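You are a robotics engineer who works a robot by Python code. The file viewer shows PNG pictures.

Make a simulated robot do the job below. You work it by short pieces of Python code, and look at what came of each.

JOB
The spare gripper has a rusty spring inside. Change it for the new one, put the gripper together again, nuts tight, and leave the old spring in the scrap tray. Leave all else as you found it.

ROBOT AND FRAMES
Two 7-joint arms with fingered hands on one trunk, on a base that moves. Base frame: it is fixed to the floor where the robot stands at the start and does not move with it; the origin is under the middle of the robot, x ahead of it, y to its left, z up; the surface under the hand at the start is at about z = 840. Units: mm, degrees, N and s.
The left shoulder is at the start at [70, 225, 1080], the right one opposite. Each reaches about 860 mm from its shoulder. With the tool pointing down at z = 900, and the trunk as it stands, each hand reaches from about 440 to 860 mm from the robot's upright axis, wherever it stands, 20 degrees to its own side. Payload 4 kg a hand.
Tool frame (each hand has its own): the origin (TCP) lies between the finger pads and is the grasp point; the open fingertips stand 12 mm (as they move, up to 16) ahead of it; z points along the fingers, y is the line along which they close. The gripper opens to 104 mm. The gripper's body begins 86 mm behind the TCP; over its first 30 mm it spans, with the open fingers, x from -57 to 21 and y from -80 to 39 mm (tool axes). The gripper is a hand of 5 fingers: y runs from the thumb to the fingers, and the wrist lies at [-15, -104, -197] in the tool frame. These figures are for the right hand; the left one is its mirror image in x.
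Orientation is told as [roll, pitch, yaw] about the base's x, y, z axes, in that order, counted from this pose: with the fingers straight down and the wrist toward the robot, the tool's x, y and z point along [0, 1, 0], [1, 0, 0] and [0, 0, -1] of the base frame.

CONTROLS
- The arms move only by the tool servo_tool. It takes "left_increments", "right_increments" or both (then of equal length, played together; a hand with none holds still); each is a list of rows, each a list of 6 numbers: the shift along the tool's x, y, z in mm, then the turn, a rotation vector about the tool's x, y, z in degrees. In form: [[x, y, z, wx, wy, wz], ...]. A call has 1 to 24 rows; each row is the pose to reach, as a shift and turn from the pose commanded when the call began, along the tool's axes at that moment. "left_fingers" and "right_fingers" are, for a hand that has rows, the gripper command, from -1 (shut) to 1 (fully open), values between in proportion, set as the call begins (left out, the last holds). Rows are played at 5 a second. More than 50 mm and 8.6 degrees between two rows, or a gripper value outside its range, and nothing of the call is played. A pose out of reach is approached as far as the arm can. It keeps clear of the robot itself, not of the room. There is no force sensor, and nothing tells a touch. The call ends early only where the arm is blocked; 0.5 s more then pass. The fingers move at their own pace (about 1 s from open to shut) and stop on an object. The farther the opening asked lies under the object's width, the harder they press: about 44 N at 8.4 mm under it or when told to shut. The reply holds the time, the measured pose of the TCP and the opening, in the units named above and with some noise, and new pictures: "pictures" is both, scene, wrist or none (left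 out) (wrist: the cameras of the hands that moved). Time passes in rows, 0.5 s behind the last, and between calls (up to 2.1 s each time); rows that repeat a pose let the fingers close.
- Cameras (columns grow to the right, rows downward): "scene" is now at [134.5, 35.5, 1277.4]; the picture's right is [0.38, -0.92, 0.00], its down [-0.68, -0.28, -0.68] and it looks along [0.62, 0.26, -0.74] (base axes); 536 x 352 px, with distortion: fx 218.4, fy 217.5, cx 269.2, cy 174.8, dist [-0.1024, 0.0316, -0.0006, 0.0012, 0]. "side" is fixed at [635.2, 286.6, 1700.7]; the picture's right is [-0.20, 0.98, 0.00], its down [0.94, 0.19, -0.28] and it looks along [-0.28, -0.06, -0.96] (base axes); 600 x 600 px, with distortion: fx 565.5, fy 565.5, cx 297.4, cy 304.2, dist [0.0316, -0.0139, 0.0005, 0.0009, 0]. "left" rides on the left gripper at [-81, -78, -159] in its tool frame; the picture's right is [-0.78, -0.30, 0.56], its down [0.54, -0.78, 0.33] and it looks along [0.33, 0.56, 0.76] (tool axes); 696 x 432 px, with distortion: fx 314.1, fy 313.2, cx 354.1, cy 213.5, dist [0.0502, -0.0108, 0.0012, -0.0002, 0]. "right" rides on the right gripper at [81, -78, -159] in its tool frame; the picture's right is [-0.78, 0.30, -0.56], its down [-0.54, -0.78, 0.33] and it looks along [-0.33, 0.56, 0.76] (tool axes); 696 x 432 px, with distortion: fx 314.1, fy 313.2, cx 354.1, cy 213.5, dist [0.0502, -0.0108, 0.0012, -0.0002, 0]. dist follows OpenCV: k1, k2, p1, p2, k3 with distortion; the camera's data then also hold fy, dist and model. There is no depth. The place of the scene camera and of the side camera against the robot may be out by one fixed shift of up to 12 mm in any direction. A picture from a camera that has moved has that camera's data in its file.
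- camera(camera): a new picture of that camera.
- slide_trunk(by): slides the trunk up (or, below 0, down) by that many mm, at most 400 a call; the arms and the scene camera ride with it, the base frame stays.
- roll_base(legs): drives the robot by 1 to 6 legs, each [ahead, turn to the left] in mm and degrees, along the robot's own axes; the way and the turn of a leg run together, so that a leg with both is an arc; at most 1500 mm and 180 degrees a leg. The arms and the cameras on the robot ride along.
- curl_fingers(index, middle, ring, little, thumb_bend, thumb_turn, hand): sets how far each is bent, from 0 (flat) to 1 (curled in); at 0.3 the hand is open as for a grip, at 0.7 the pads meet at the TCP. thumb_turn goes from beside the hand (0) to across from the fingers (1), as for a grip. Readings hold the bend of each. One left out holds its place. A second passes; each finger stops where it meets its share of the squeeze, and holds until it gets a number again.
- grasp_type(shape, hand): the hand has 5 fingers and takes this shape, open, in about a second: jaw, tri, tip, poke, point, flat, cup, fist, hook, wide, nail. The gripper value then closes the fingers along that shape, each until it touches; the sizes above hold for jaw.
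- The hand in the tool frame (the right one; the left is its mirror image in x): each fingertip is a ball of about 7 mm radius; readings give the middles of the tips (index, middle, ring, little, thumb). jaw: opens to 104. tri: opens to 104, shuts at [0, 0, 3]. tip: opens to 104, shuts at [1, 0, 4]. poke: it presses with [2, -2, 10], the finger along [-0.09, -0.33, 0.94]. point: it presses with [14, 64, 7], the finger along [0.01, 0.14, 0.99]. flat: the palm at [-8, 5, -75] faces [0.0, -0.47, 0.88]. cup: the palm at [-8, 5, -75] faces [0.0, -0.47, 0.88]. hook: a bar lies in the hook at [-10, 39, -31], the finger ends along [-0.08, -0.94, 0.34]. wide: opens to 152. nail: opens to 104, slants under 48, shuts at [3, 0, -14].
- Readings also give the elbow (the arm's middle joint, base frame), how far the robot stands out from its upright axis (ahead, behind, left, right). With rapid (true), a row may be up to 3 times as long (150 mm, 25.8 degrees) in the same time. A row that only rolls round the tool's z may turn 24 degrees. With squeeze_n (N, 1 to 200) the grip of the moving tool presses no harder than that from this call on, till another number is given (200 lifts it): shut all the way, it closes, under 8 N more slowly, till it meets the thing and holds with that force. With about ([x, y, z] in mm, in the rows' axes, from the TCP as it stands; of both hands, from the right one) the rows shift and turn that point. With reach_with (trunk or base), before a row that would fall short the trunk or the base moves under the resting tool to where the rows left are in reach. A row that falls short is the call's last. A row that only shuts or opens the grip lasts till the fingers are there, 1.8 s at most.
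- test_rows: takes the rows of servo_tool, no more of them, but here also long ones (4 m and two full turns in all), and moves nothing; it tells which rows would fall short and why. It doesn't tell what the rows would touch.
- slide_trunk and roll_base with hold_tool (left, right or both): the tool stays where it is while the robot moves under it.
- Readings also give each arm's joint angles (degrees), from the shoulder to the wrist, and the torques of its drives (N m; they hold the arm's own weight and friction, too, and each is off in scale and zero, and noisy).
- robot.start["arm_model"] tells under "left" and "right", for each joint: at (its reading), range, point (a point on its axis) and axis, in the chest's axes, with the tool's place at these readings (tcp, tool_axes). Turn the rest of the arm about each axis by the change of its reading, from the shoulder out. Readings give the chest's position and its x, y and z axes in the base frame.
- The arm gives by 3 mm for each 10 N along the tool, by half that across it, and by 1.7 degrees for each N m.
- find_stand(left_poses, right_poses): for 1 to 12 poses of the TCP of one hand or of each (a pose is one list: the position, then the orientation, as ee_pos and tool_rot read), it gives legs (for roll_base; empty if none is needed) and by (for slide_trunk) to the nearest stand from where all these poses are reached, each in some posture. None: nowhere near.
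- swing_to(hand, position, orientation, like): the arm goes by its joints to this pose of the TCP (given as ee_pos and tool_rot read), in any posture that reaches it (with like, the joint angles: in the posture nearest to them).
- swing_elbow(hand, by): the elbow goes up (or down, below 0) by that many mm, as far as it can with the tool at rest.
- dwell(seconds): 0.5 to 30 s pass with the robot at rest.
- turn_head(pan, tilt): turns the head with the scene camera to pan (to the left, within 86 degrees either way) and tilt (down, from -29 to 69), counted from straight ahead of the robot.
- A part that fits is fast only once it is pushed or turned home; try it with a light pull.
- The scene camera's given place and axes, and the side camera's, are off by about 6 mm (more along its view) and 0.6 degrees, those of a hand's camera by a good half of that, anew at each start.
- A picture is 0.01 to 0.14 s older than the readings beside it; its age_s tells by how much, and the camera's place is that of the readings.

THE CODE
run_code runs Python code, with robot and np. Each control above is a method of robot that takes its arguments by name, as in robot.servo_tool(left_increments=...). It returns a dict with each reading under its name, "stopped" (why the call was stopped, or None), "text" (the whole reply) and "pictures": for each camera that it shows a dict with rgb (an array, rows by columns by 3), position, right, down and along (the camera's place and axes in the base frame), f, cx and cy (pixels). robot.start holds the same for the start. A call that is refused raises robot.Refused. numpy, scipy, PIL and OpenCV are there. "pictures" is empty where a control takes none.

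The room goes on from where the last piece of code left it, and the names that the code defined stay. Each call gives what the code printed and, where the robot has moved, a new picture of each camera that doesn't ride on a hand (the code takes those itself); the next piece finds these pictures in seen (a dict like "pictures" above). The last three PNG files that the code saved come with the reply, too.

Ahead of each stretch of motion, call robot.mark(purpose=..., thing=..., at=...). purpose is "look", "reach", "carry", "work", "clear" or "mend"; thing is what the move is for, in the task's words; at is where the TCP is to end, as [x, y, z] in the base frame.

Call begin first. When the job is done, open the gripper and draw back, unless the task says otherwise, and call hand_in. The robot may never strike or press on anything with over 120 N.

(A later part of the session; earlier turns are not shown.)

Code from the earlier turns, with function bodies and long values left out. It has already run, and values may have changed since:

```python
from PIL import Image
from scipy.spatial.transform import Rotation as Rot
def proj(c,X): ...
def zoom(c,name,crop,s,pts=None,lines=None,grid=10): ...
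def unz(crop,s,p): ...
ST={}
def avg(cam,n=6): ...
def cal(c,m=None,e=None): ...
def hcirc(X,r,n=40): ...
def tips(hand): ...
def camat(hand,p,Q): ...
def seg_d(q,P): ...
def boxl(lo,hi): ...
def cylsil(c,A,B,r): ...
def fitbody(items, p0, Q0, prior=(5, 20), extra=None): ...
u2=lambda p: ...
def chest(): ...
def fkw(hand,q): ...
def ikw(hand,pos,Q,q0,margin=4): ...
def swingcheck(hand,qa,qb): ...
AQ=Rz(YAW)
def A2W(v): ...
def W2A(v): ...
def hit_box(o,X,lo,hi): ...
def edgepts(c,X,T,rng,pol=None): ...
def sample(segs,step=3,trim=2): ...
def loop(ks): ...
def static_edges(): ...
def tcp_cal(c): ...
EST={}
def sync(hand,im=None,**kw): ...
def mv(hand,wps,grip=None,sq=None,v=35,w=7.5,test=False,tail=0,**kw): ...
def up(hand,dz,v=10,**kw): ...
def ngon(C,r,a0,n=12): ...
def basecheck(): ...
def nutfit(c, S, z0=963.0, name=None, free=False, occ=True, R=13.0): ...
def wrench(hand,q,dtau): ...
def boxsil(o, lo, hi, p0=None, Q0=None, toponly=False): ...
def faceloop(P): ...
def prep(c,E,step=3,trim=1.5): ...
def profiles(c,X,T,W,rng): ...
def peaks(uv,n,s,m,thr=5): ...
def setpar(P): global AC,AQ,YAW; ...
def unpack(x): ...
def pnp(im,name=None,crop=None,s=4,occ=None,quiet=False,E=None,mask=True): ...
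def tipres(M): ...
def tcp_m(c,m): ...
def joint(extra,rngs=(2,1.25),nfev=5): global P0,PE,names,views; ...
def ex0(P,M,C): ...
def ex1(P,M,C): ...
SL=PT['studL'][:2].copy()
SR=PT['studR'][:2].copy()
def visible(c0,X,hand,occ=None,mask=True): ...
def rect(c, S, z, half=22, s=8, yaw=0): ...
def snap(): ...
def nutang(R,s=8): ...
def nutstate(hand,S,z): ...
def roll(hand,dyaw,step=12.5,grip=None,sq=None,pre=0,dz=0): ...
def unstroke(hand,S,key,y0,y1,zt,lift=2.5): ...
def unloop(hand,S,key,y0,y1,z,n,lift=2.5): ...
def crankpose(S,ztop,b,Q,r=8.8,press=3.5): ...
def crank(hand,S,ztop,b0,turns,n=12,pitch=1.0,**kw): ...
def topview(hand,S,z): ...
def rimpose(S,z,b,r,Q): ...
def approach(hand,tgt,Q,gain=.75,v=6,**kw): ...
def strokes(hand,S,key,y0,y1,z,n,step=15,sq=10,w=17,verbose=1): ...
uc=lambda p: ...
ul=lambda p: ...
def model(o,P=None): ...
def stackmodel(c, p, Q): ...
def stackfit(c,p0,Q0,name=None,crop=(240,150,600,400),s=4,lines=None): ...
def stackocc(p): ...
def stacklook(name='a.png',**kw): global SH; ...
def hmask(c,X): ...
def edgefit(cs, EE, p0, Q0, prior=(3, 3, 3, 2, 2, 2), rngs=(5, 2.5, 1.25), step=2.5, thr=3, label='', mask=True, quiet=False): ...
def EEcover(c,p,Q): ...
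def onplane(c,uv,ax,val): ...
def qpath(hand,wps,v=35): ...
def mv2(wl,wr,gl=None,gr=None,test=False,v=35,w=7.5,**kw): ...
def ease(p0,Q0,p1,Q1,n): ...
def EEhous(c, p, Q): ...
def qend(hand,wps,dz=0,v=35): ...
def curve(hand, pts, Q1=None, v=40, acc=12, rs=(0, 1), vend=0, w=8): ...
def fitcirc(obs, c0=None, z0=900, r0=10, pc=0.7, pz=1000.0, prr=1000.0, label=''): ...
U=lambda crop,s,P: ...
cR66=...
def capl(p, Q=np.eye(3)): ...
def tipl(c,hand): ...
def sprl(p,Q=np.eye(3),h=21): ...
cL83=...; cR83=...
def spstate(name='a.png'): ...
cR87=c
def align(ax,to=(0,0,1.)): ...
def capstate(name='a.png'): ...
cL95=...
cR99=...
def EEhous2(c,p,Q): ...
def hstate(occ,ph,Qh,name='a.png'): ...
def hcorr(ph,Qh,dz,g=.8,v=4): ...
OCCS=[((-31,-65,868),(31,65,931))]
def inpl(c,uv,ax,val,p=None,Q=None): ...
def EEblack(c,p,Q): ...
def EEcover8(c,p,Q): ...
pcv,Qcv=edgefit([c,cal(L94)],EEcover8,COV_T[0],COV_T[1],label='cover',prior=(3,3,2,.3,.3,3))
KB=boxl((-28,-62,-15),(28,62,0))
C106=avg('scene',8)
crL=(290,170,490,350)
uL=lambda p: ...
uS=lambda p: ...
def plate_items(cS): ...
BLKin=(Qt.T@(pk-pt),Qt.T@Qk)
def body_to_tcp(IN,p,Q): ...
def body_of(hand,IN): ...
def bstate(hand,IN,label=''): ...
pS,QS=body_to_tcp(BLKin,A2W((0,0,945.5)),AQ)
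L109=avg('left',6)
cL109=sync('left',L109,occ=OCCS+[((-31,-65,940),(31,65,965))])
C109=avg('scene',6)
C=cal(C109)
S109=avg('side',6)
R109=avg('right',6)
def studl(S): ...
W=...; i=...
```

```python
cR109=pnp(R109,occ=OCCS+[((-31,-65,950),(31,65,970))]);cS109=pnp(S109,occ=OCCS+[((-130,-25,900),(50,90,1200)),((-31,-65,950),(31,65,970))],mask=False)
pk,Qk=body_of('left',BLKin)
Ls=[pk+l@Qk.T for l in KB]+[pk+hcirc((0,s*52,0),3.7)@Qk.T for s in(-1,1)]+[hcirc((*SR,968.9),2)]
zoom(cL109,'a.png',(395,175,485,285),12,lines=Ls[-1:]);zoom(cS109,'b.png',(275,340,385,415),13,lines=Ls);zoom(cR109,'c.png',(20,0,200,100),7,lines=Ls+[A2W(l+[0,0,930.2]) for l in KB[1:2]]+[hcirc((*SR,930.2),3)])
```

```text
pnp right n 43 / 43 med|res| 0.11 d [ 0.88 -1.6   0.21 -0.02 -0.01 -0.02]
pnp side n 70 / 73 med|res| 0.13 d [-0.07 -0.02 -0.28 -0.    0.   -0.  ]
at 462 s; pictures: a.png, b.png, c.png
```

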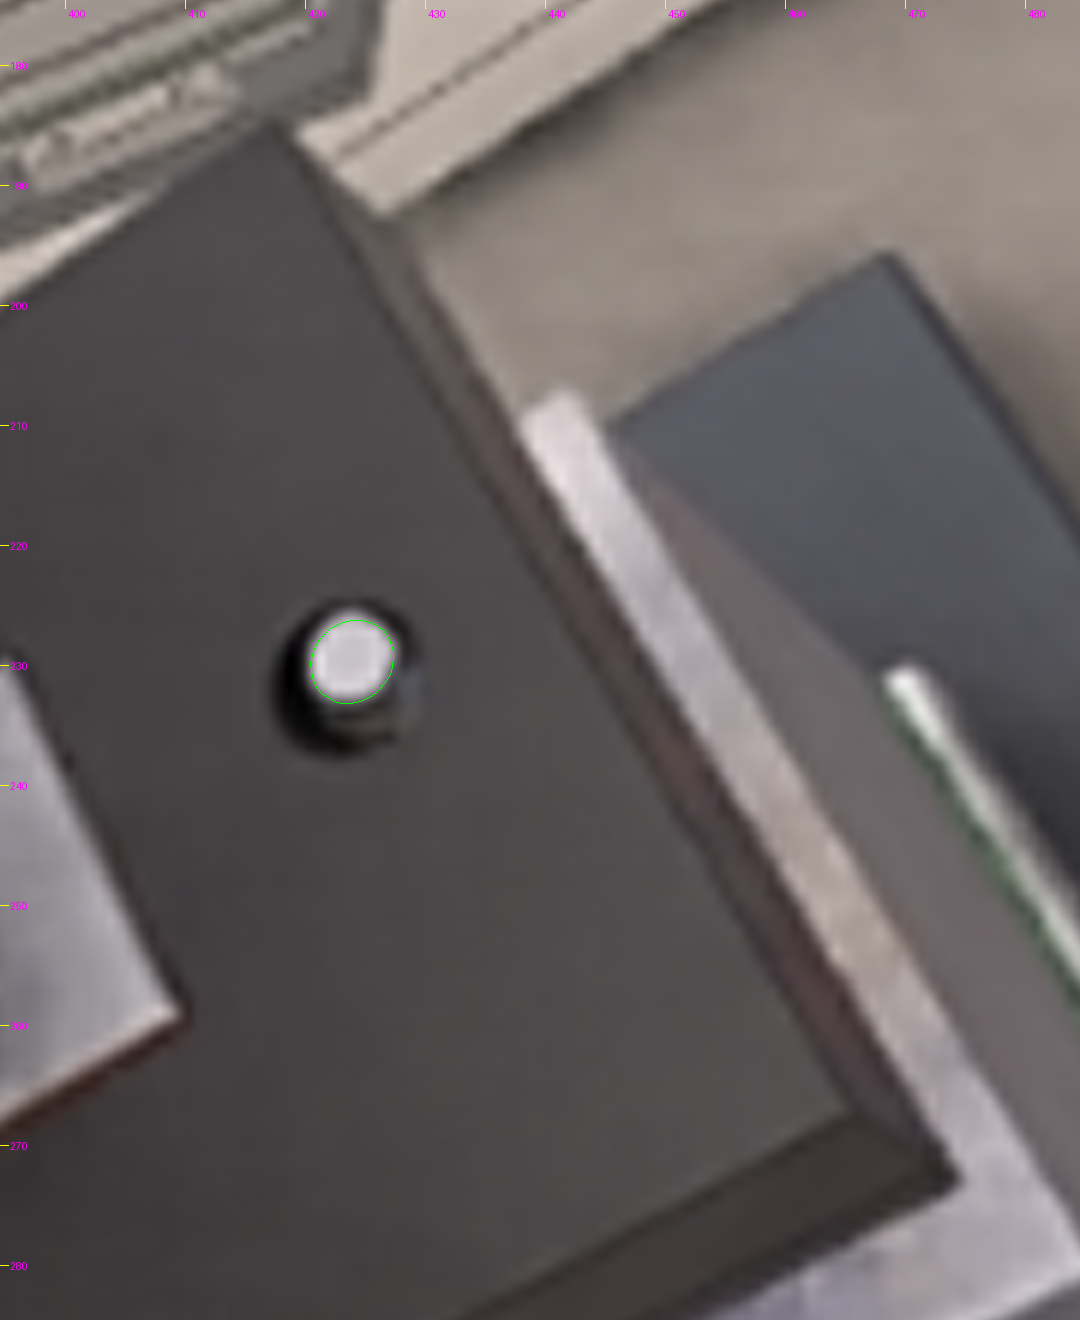

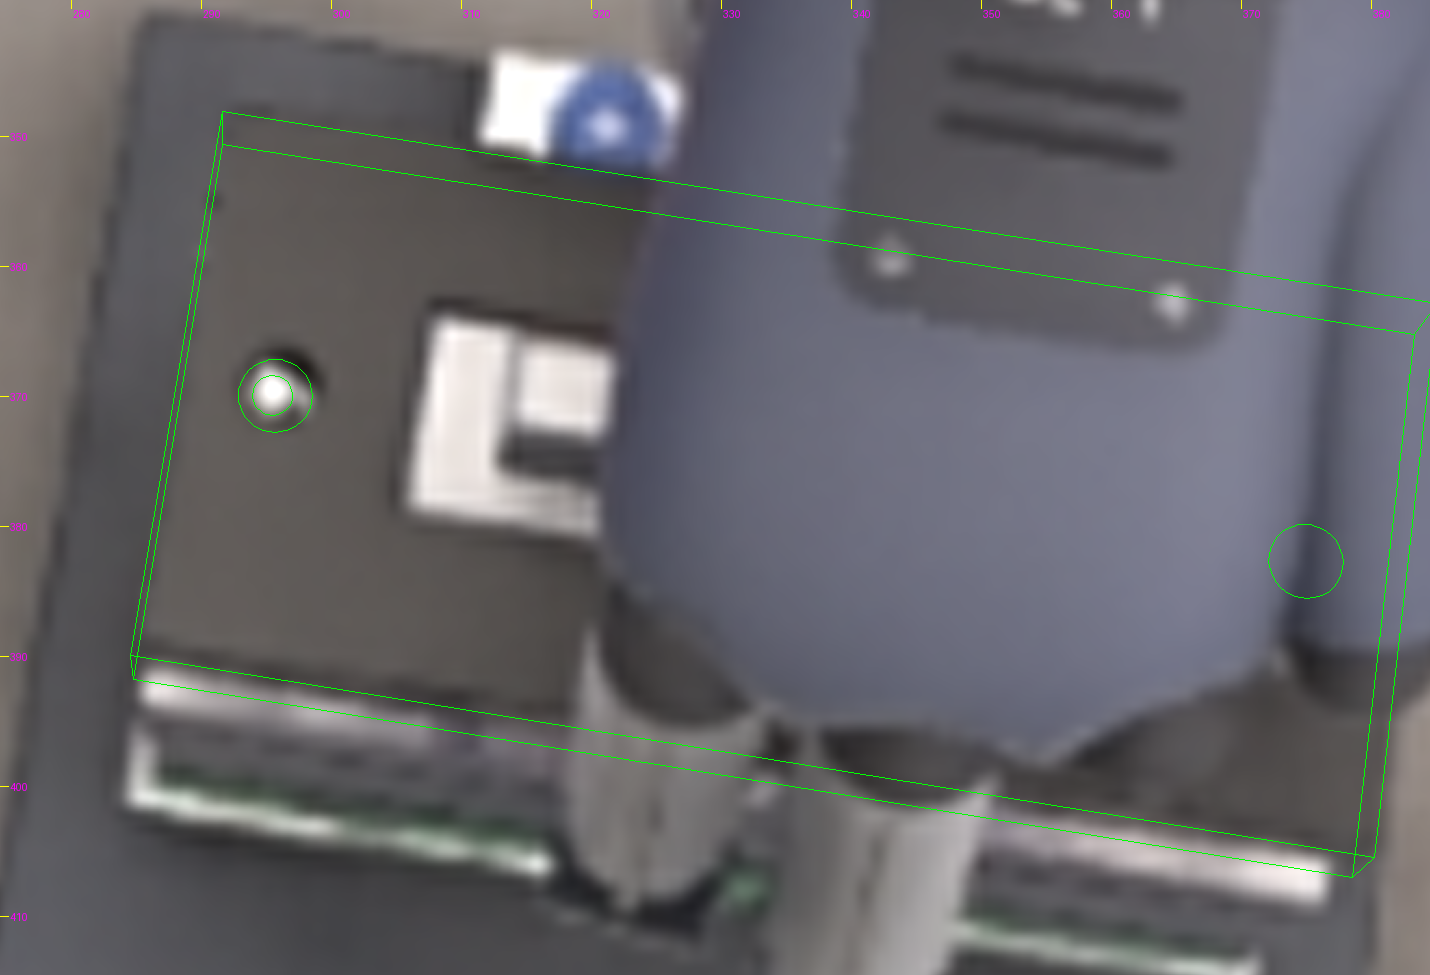

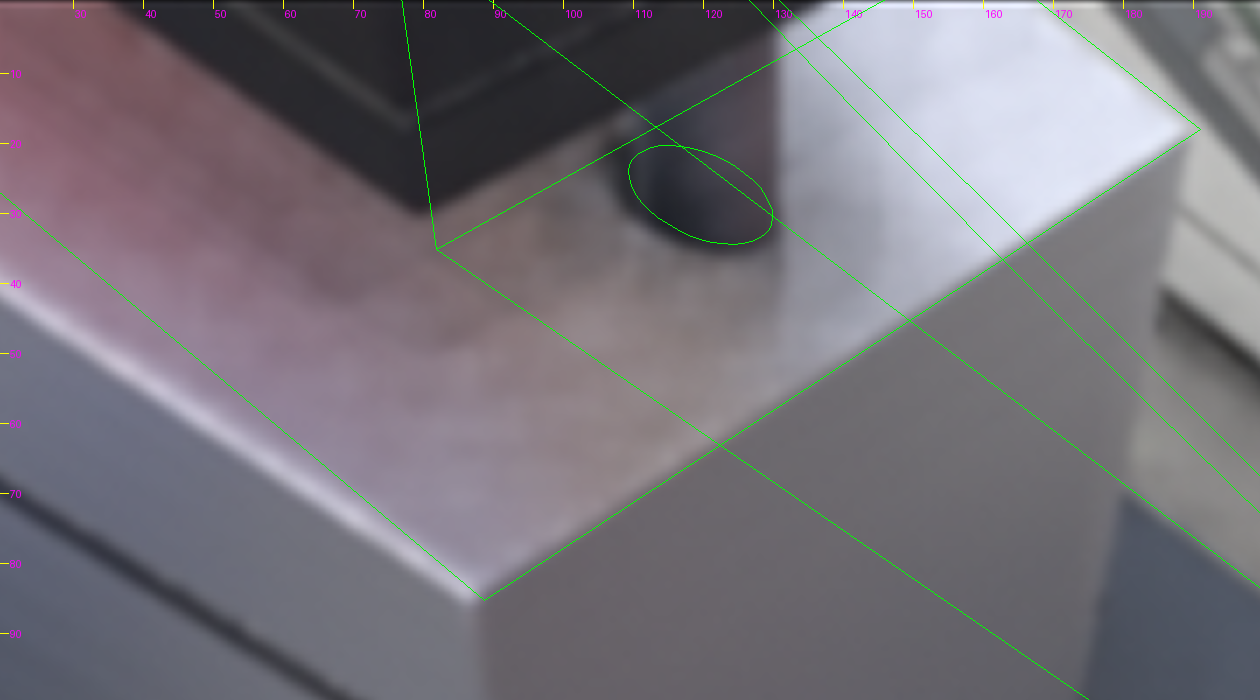

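```python
uL=lambda p:unz((395,175,485,285),12,p);uS=lambda p:unz((275,340,385,415),13,p);uR=lambda p:unz((20,0,200,100),7,p)
for h in (15,15.5,16):
    it=[(cL109,'p',(28,-62,0),uL((272,122)),.4),(cL109,'p',(-28,-62,0),uL((852,1108)),.3),(cL109,'p',(-28,-62,-h),uL((962,1183)),.3),(cL109,'p',(28,-62,-h),uL((388,217)),.5),(cL109,'p',(0,-52,0),uL((346,678)),.3),
     (cL109,'l',[(28,-62,0),(28,62,0)],unz(crL,6,(40,590)),.3),
     (cS109,'p',(0,-52,0),uS((285,385)),.3),(cS109,'l',[(-28,-62,0),(-28,62,0)],uS((530,152)),.3),(cS109,'l',[(28,-62,-h),(28,62,-h)],uS((1280,857)),.3),(cS109,'l',[(28,-62,-h),(28,62,-h)],uS((200,677)),.3),
     (cR109,'p',(-28,-62,-h),uR((420,219)),.7),(cR109,'l',[(-28,-62,-h),(-28,-40,-h)],uR((110,0)),.7),(cR109,'l',[(-28,-62,-h),(28,-62,-h)],uR((820,0)),.7)]
    p_,Q_=fitbody(it,pk,Qk,prior=(5,3));print(h,W2A(p_),Rot.from_matrix(AQ.T@Q_).as_euler('xyz',degrees=True),'hole bottoms',W2A(p_+Q_@[0,52,-h])-[0,52,0],W2A(p_+Q_@[0,-52,-h])+[0,52,0])
```

```text
res [ 0.1 -1.5  1.1  0.4 -0.7 -2.5  0.6  1.4  0.5  1.2  0.4 -1.3  0.7  0.3 -0.3 -1.2 -1.3 -0.6  0.7  0.8] sd [0.15 0.09 0.27 0.29 0.34 0.13]
15 [ -0.9    0.54 968.69] [-0.37 -0.72  0.05] hole bottoms [ -0.75   0.43 953.36] [ -0.67   0.44 954.03]
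res [-0.5 -2.   0.5  0.1 -0.1 -2.2  1.   1.7 -0.2  0.8  0.1 -1.3  0.3  0.6 -0.2 -1.1 -1.4 -0.1  1.2  0.4] sd [0.15 0.09 0.27 0.29 0.33 0.13]
15.5 [ -0.97   0.53 969.01] [-0.47 -0.64  0.06] hole bottoms [ -0.85   0.4  953.09] [ -0.75   0.4  953.94]
res [-1.  -2.4 -0.2 -0.2  0.5 -1.8  1.3  1.9 -1.   0.4 -0.2 -1.3 -0.   1.  -0.1 -0.9 -1.5  0.4  1.8 -0.1] sd [0.15 0.09 0.27 0.28 0.33 0.13]
16 [ -1.05   0.52 969.33] [-0.56 -0.58  0.07] hole bottoms [ -0.94   0.36 952.83] [ -0.83   0.37 953.84]
at 462 s; pictures: none, as the robot has not moved
```

```python
robot.mark(purpose='work',thing='black plate: centre it over the studs shoulder and seat it',at=[float(v) for v in pS])
p,Q=EST['left'];d=AQ@np.array([.3,-.4,0])
mv('left',[(p+d*.3+[0,0,6],Q,6),(p+d+[0,0,9],Q,4)])
OCCP=OCCS+[((-31,-65,935),(31,65,972))]
L110=avg('left',6);cL110=sync('left',L110,occ=OCCP);pk,Qk=bstate('left',BLKin);tips('left')
Ls=[pk+l@Qk.T for l in KB]+[pk+hcirc((0,s*52,0),3.7)@Qk.T for s in(-1,1)]+[hcirc((*SR,968.9),2)]
S110=avg('side',6)
zoom(cL110,'a.png',(395,175,485,285),10,lines=Ls);zoom(cal(S110),'b.png',(275,340,385,415),13,lines=Ls)
```

```text
left est [508.67 312.87 975.46] [ 0.73 -0.19  1.72] meas-est [ 0.32  0.58 -7.74] [-0.2   0.93 -0.02] w 48.9 t 463.0
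pnp left n 77 / 79 med|res| 0.08 d [ 0.45  0.03 -0.01  0.01 -0.    0.01]
  sync left [509.03 313.23 967.56] [0.53 0.74 1.71] asm [  2.58   1.66 967.56]
 asm [  0.38   0.13 968.55] rot [-0.11  0.08  0.01]
tips [[-8.6, 30.9, 4.1], [9.5, 31.0, 4.0], [25.1, -5.1, -64.6], [37.1, -6.1, -70.7], [-0.6, -35.1, 2.9]] w 48.9 tq [16.92, 0.67, 9.44, 0.96, -0.68, 0.79, 0.09]
at 463 s; pictures: scene, side, a.png, b.png
```

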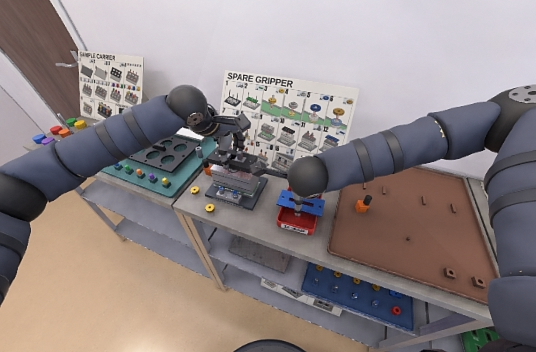

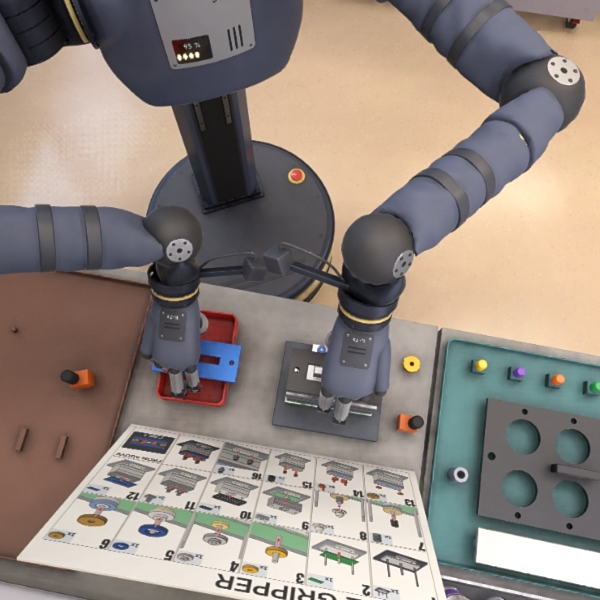

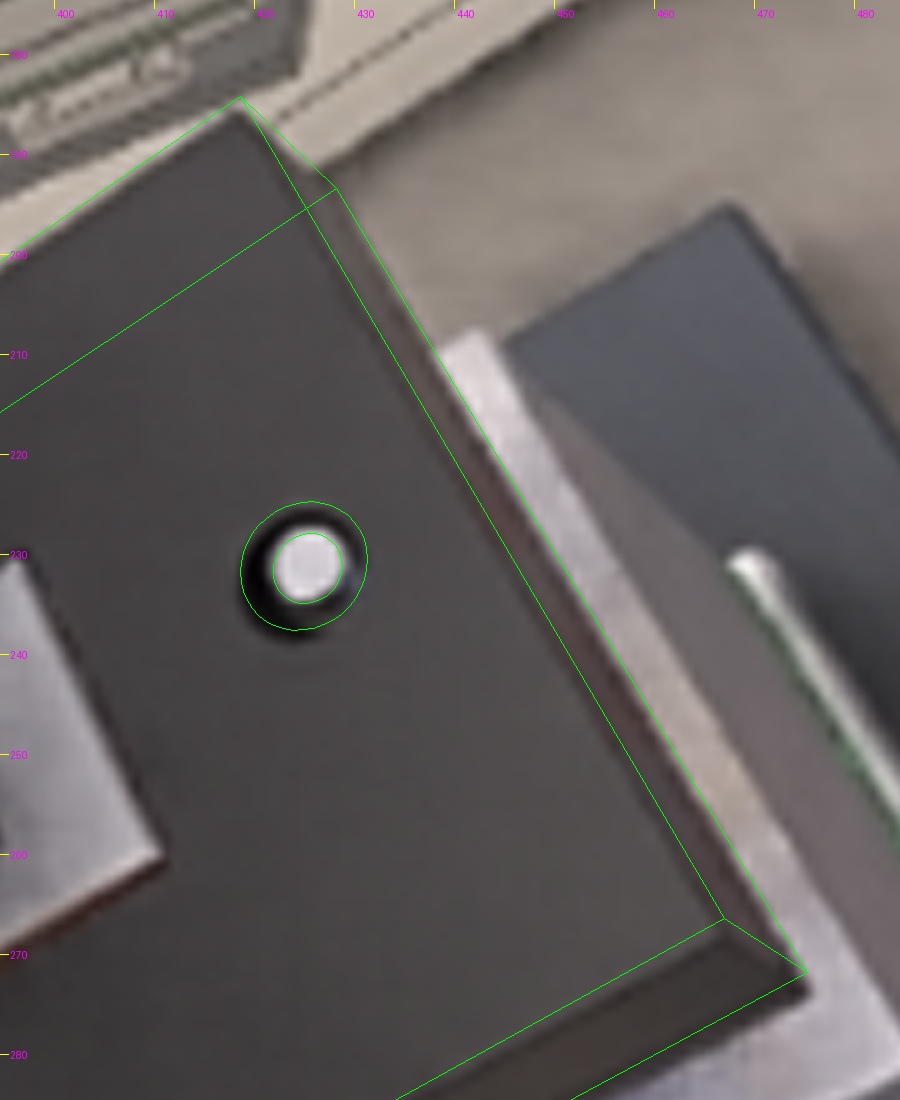

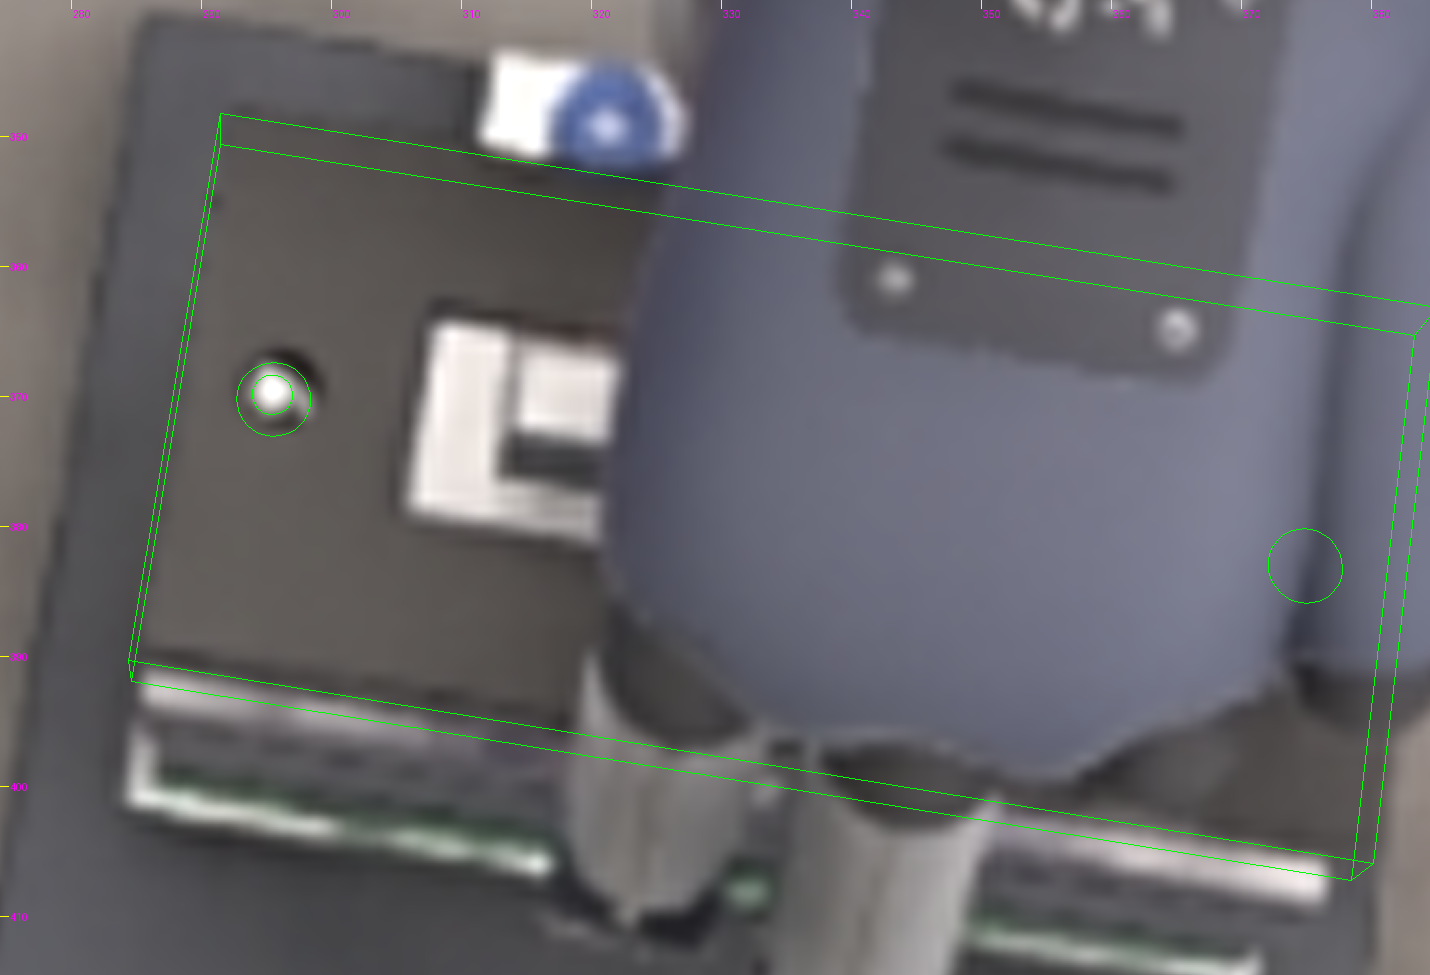

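```python
p,Q=EST['left'];d=AQ@np.array([.8,-.5,0])
mv('left',[(p+d+[0,0,.3],Q,4),(p+d+[0,0,-1],Q,4),(p+d+[0,0,-3.5],Q,2.5)])
L111=avg('left',6);cL111=sync('left',L111,occ=OCCP);pk,Qk=bstate('left',BLKin);tips('left')
Ls=[pk+l@Qk.T for l in KB]+[pk+hcirc((0,s*52,0),3.7)@Qk.T for s in(-1,1)]+[hcirc((*SR,968.9),2)]
S111=avg('side',6)
zoom(cL111,'a.png',(395,175,485,285),10,lines=Ls);zoom(cal(S111),'b.png',(275,340,385,415),13,lines=Ls)
```

```text
left est [509.85 312.76 964.06] [0.53 0.74 1.71] meas-est [-0.02  0.39 -1.05] [ 0.04 -0.07  0.07] w 48.9 t 463.9
pnp left n 79 / 81 med|res| 0.05 d [-0.34  0.36 -0.02  0.01  0.01  0.01]
  sync left [509.98 312.6  963.2 ] [0.59 0.68 1.79] asm [  3.5   1.  963.2]
 asm [  1.31  -0.54 964.19] rot [-0.06  0.03  0.09]
tips [[-8.6, 30.9, 4.1], [9.5, 31.0, 4.0], [25.1, -5.1, -64.6], [37.1, -6.1, -70.7], [-0.6, -35.1, 2.9]] w 48.9 tq [17.64, 1.24, 10.29, 1.52, -0.8, 1.13, 0.14]
at 464 s; pictures: scene, side, a.png, b.png
```

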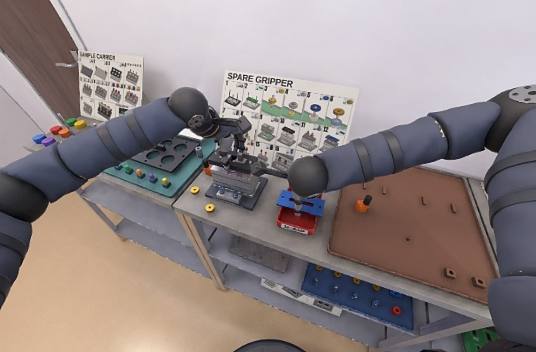

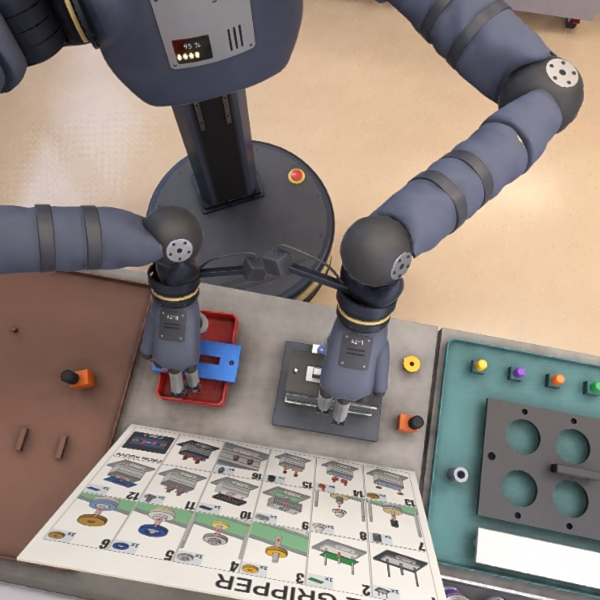

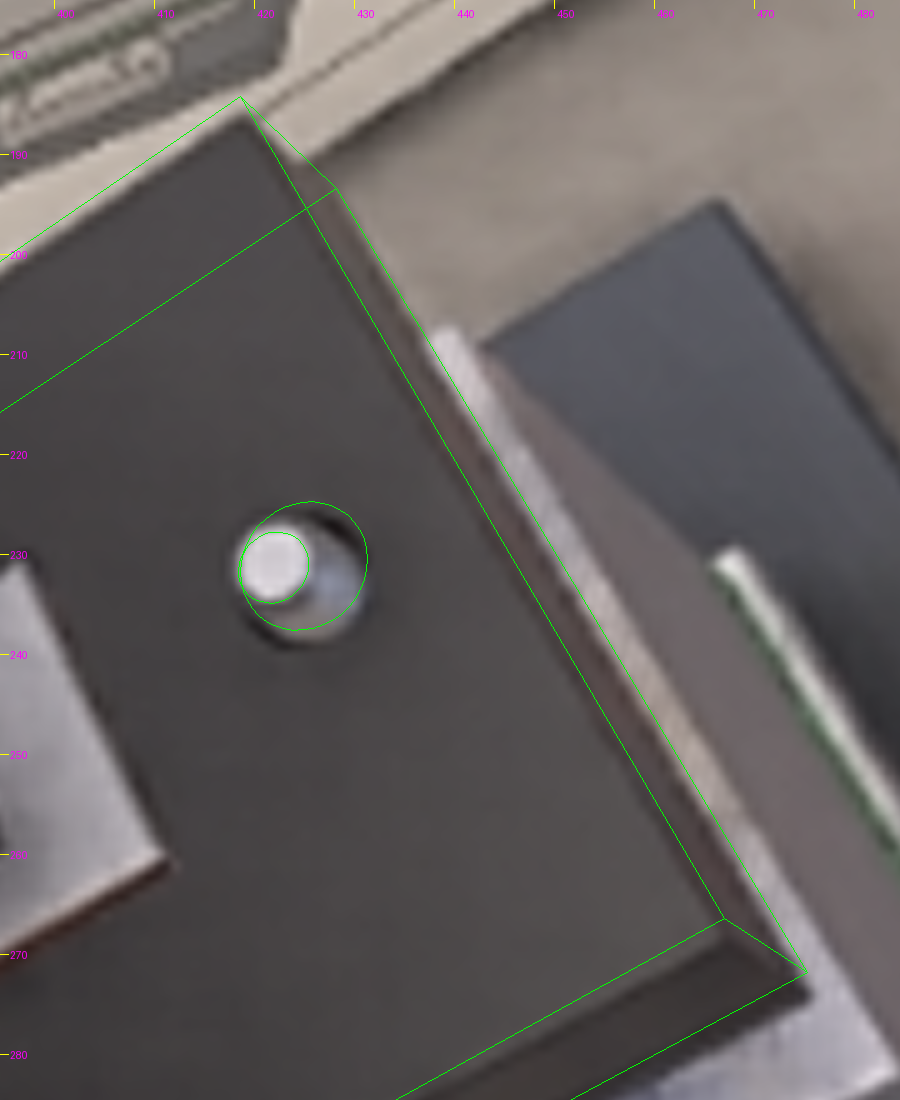

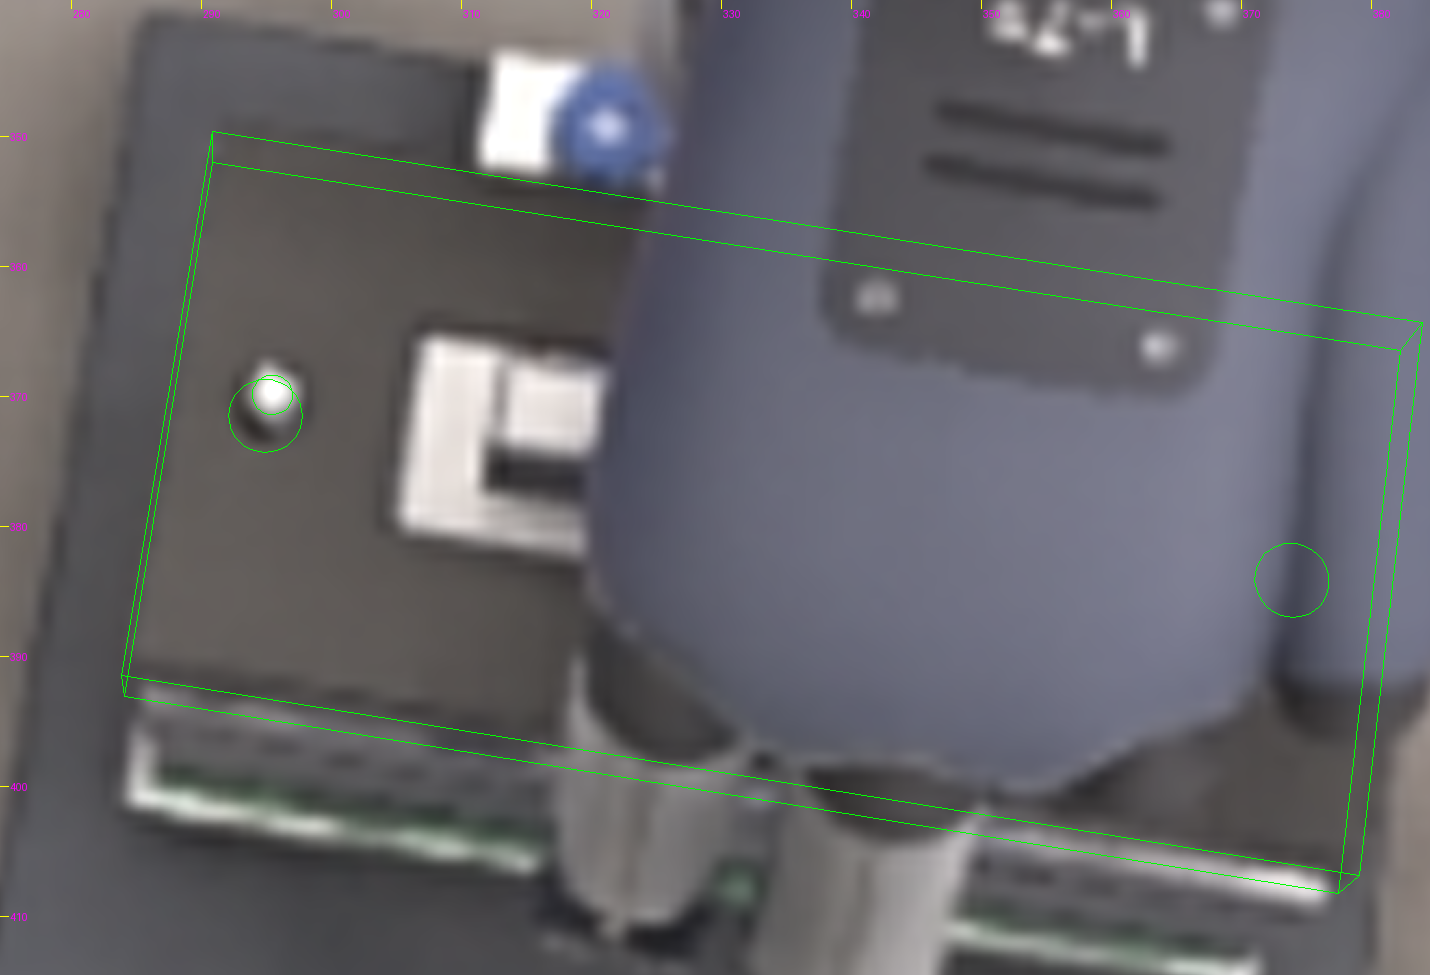

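```python
p,Q=EST['left'];d=AQ@np.array([-.2,.1,0])
wp=[(p+d+[0,0,-13],Q,4.5),(p+d+[0,0,-19.5],Q,3.3)]
if mv('left',wp,test=True):
    mv('left',wp)
    L112=avg('left',6);cL112=sync('left',L112,occ=OCCP);pk,Qk=bstate('left',BLKin);tips('left')
    Ls=[pk+l@Qk.T for l in KB]+[pk+hcirc((0,s*52,0),3.7)@Qk.T for s in(-1,1)]+[hcirc((*SR,968.9),2)]
    R112=avg('right',6)
    zoom(cL112,'a.png',(290,170,510,370),6,lines=Ls);zoom(cal(R112),'b.png',(0,0,260,200),5)
```

```text
5 every row is in reach
left fingertips at the last pose, as now bent (base frame): [[540.0, 305.0, 939.0], [540.0, 323.0, 940.0], [504.0, 337.0, 1009.0], [503.0, 349.0, 1014.0], [474.0, 312.0, 941.0]]
left est [509.78 312.7  943.7 ] [0.59 0.68 1.79] meas-est [0.48 0.93 0.68] [-0.01 -0.04  0.02] w 48.9 t 465.3
pnp left n 76 / 80 med|res| 0.08 d [ 0.09 -0.5   0.19  0.    0.    0.  ]
  sync left [510.08 312.75 944.43] [0.58 0.65 1.81] asm [  3.6    1.15 944.43]
 asm [  1.41  -0.39 945.43] rot [-0.07 -0.01  0.11]
tips [[-8.6, 30.9, 4.1], [9.5, 31.0, 4.0], [25.1, -5.1, -64.6], [37.1, -6.1, -70.7], [-0.6, -35.1, 2.9]] w 48.9 tq [16.12, -0.08, 9.45, 0.76, -0.7, 0.89, 0.19]
at 465 s; pictures: scene, side, a.png, b.png
```

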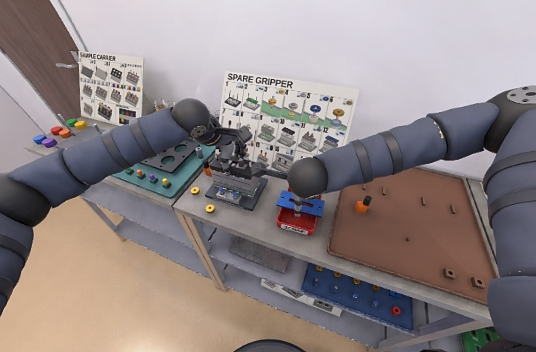

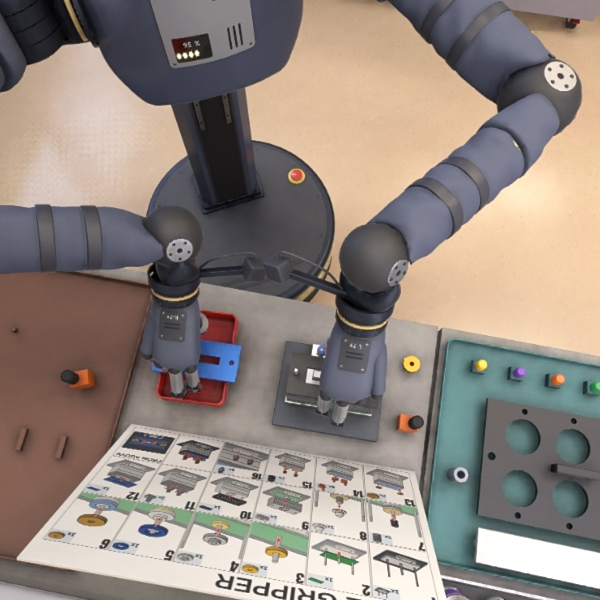

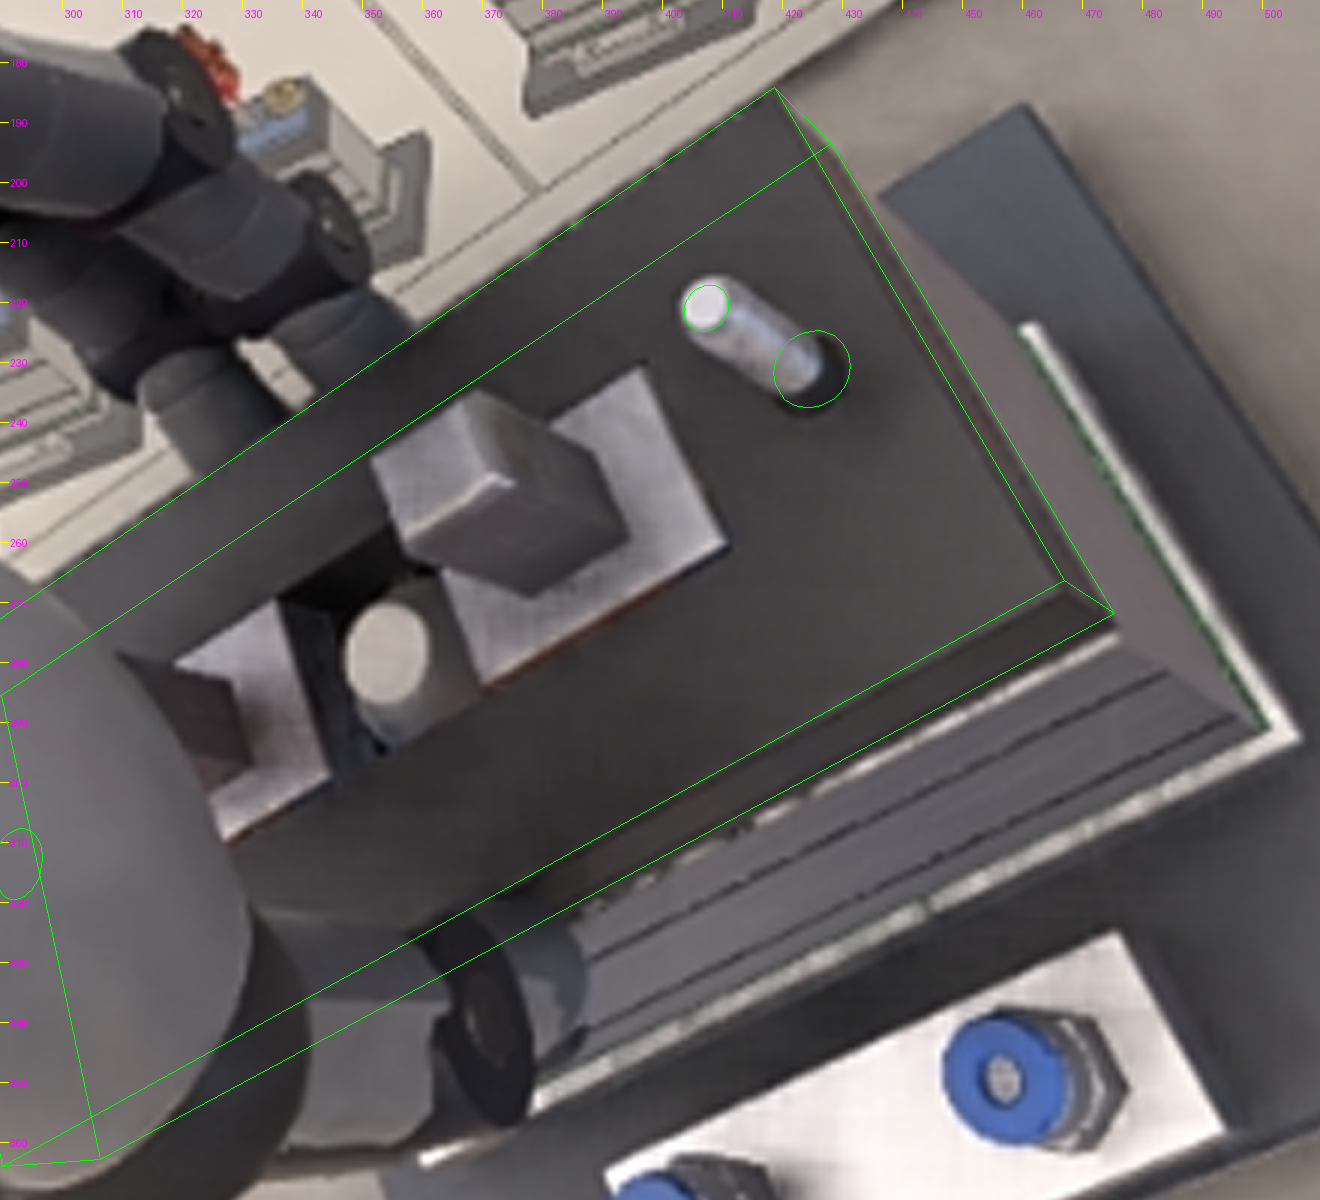

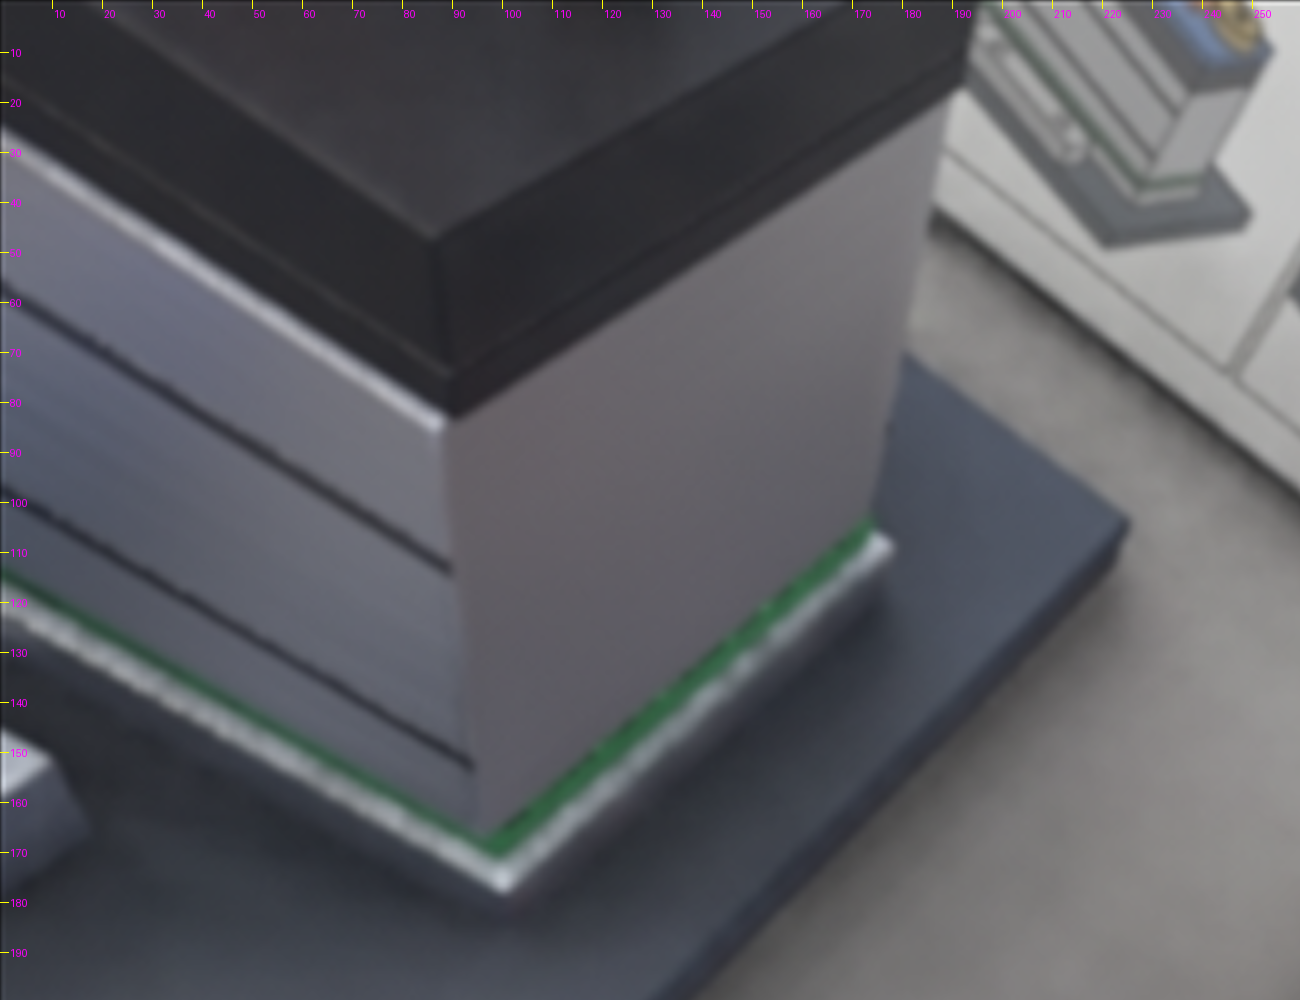

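```python
p,Q=EST['left'];d=AQ@np.array([-.4,.1,0])
mv('left',[(p+d+[0,0,-4],Q,2)])
L113=avg('left',8);cL113=sync('left',L113,occ=OCCP);tips('left')
R113=avg('right',8);cR113=sync('right',R113,occ=OCCP)
S113=avg('side',8);cS113=pnp(S113,occ=OCCP+[((-130,-25,900),(50,90,1200))],mask=False)
Ls=[pcv+l@Qcv.T for l in boxl((-28,-62,-7),(28,62,0))] if True else []
zoom(cL113,'a.png',(510,110,696,300),6,lines=Ls);zoom(cR113,'b.png',(220,160,430,380),6,lines=Ls);zoom(cS113,'c.png',(140,300,250,415),9,lines=Ls)
```

```text
left est [509.67 312.84 940.43] [0.58 0.65 1.81] meas-est [1.12 0.62 3.87] [ 0.01 -0.19 -0.05] w 48.9 t 466.2
pnp left n 77 / 81 med|res| 0.07 d [-1.09 -0.67 -0.46 -0.01  0.02  0.01]
  sync left [509.99 312.46 944.1 ] [0.58 0.49 1.78] asm [  3.51   0.85 944.1 ]
tips [[-8.6, 30.9, 4.1], [9.5, 31.0, 4.0], [25.1, -5.1, -64.6], [37.1, -6.1, -70.7], [-0.6, -35.1, 2.9]] w 48.9 tq [13.37, 0.75, 7.48, 1.97, -0.1, 0.37, 0.18]
pnp right n 41 / 41 med|res| 0.14 d [ 0.65 -0.5   0.89 -0.   -0.02 -0.02]
  sync right [502.82 108.72 882.48] [-0.07 -0.    3.71] asm [ -10.86 -202.5   882.48]
pnp side n 69 / 73 med|res| 0.11 d [-0.07 -0.02 -0.27 -0.    0.   -0.  ]
at 466 s; pictures: scene, side, a.png, b.png, c.png
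```

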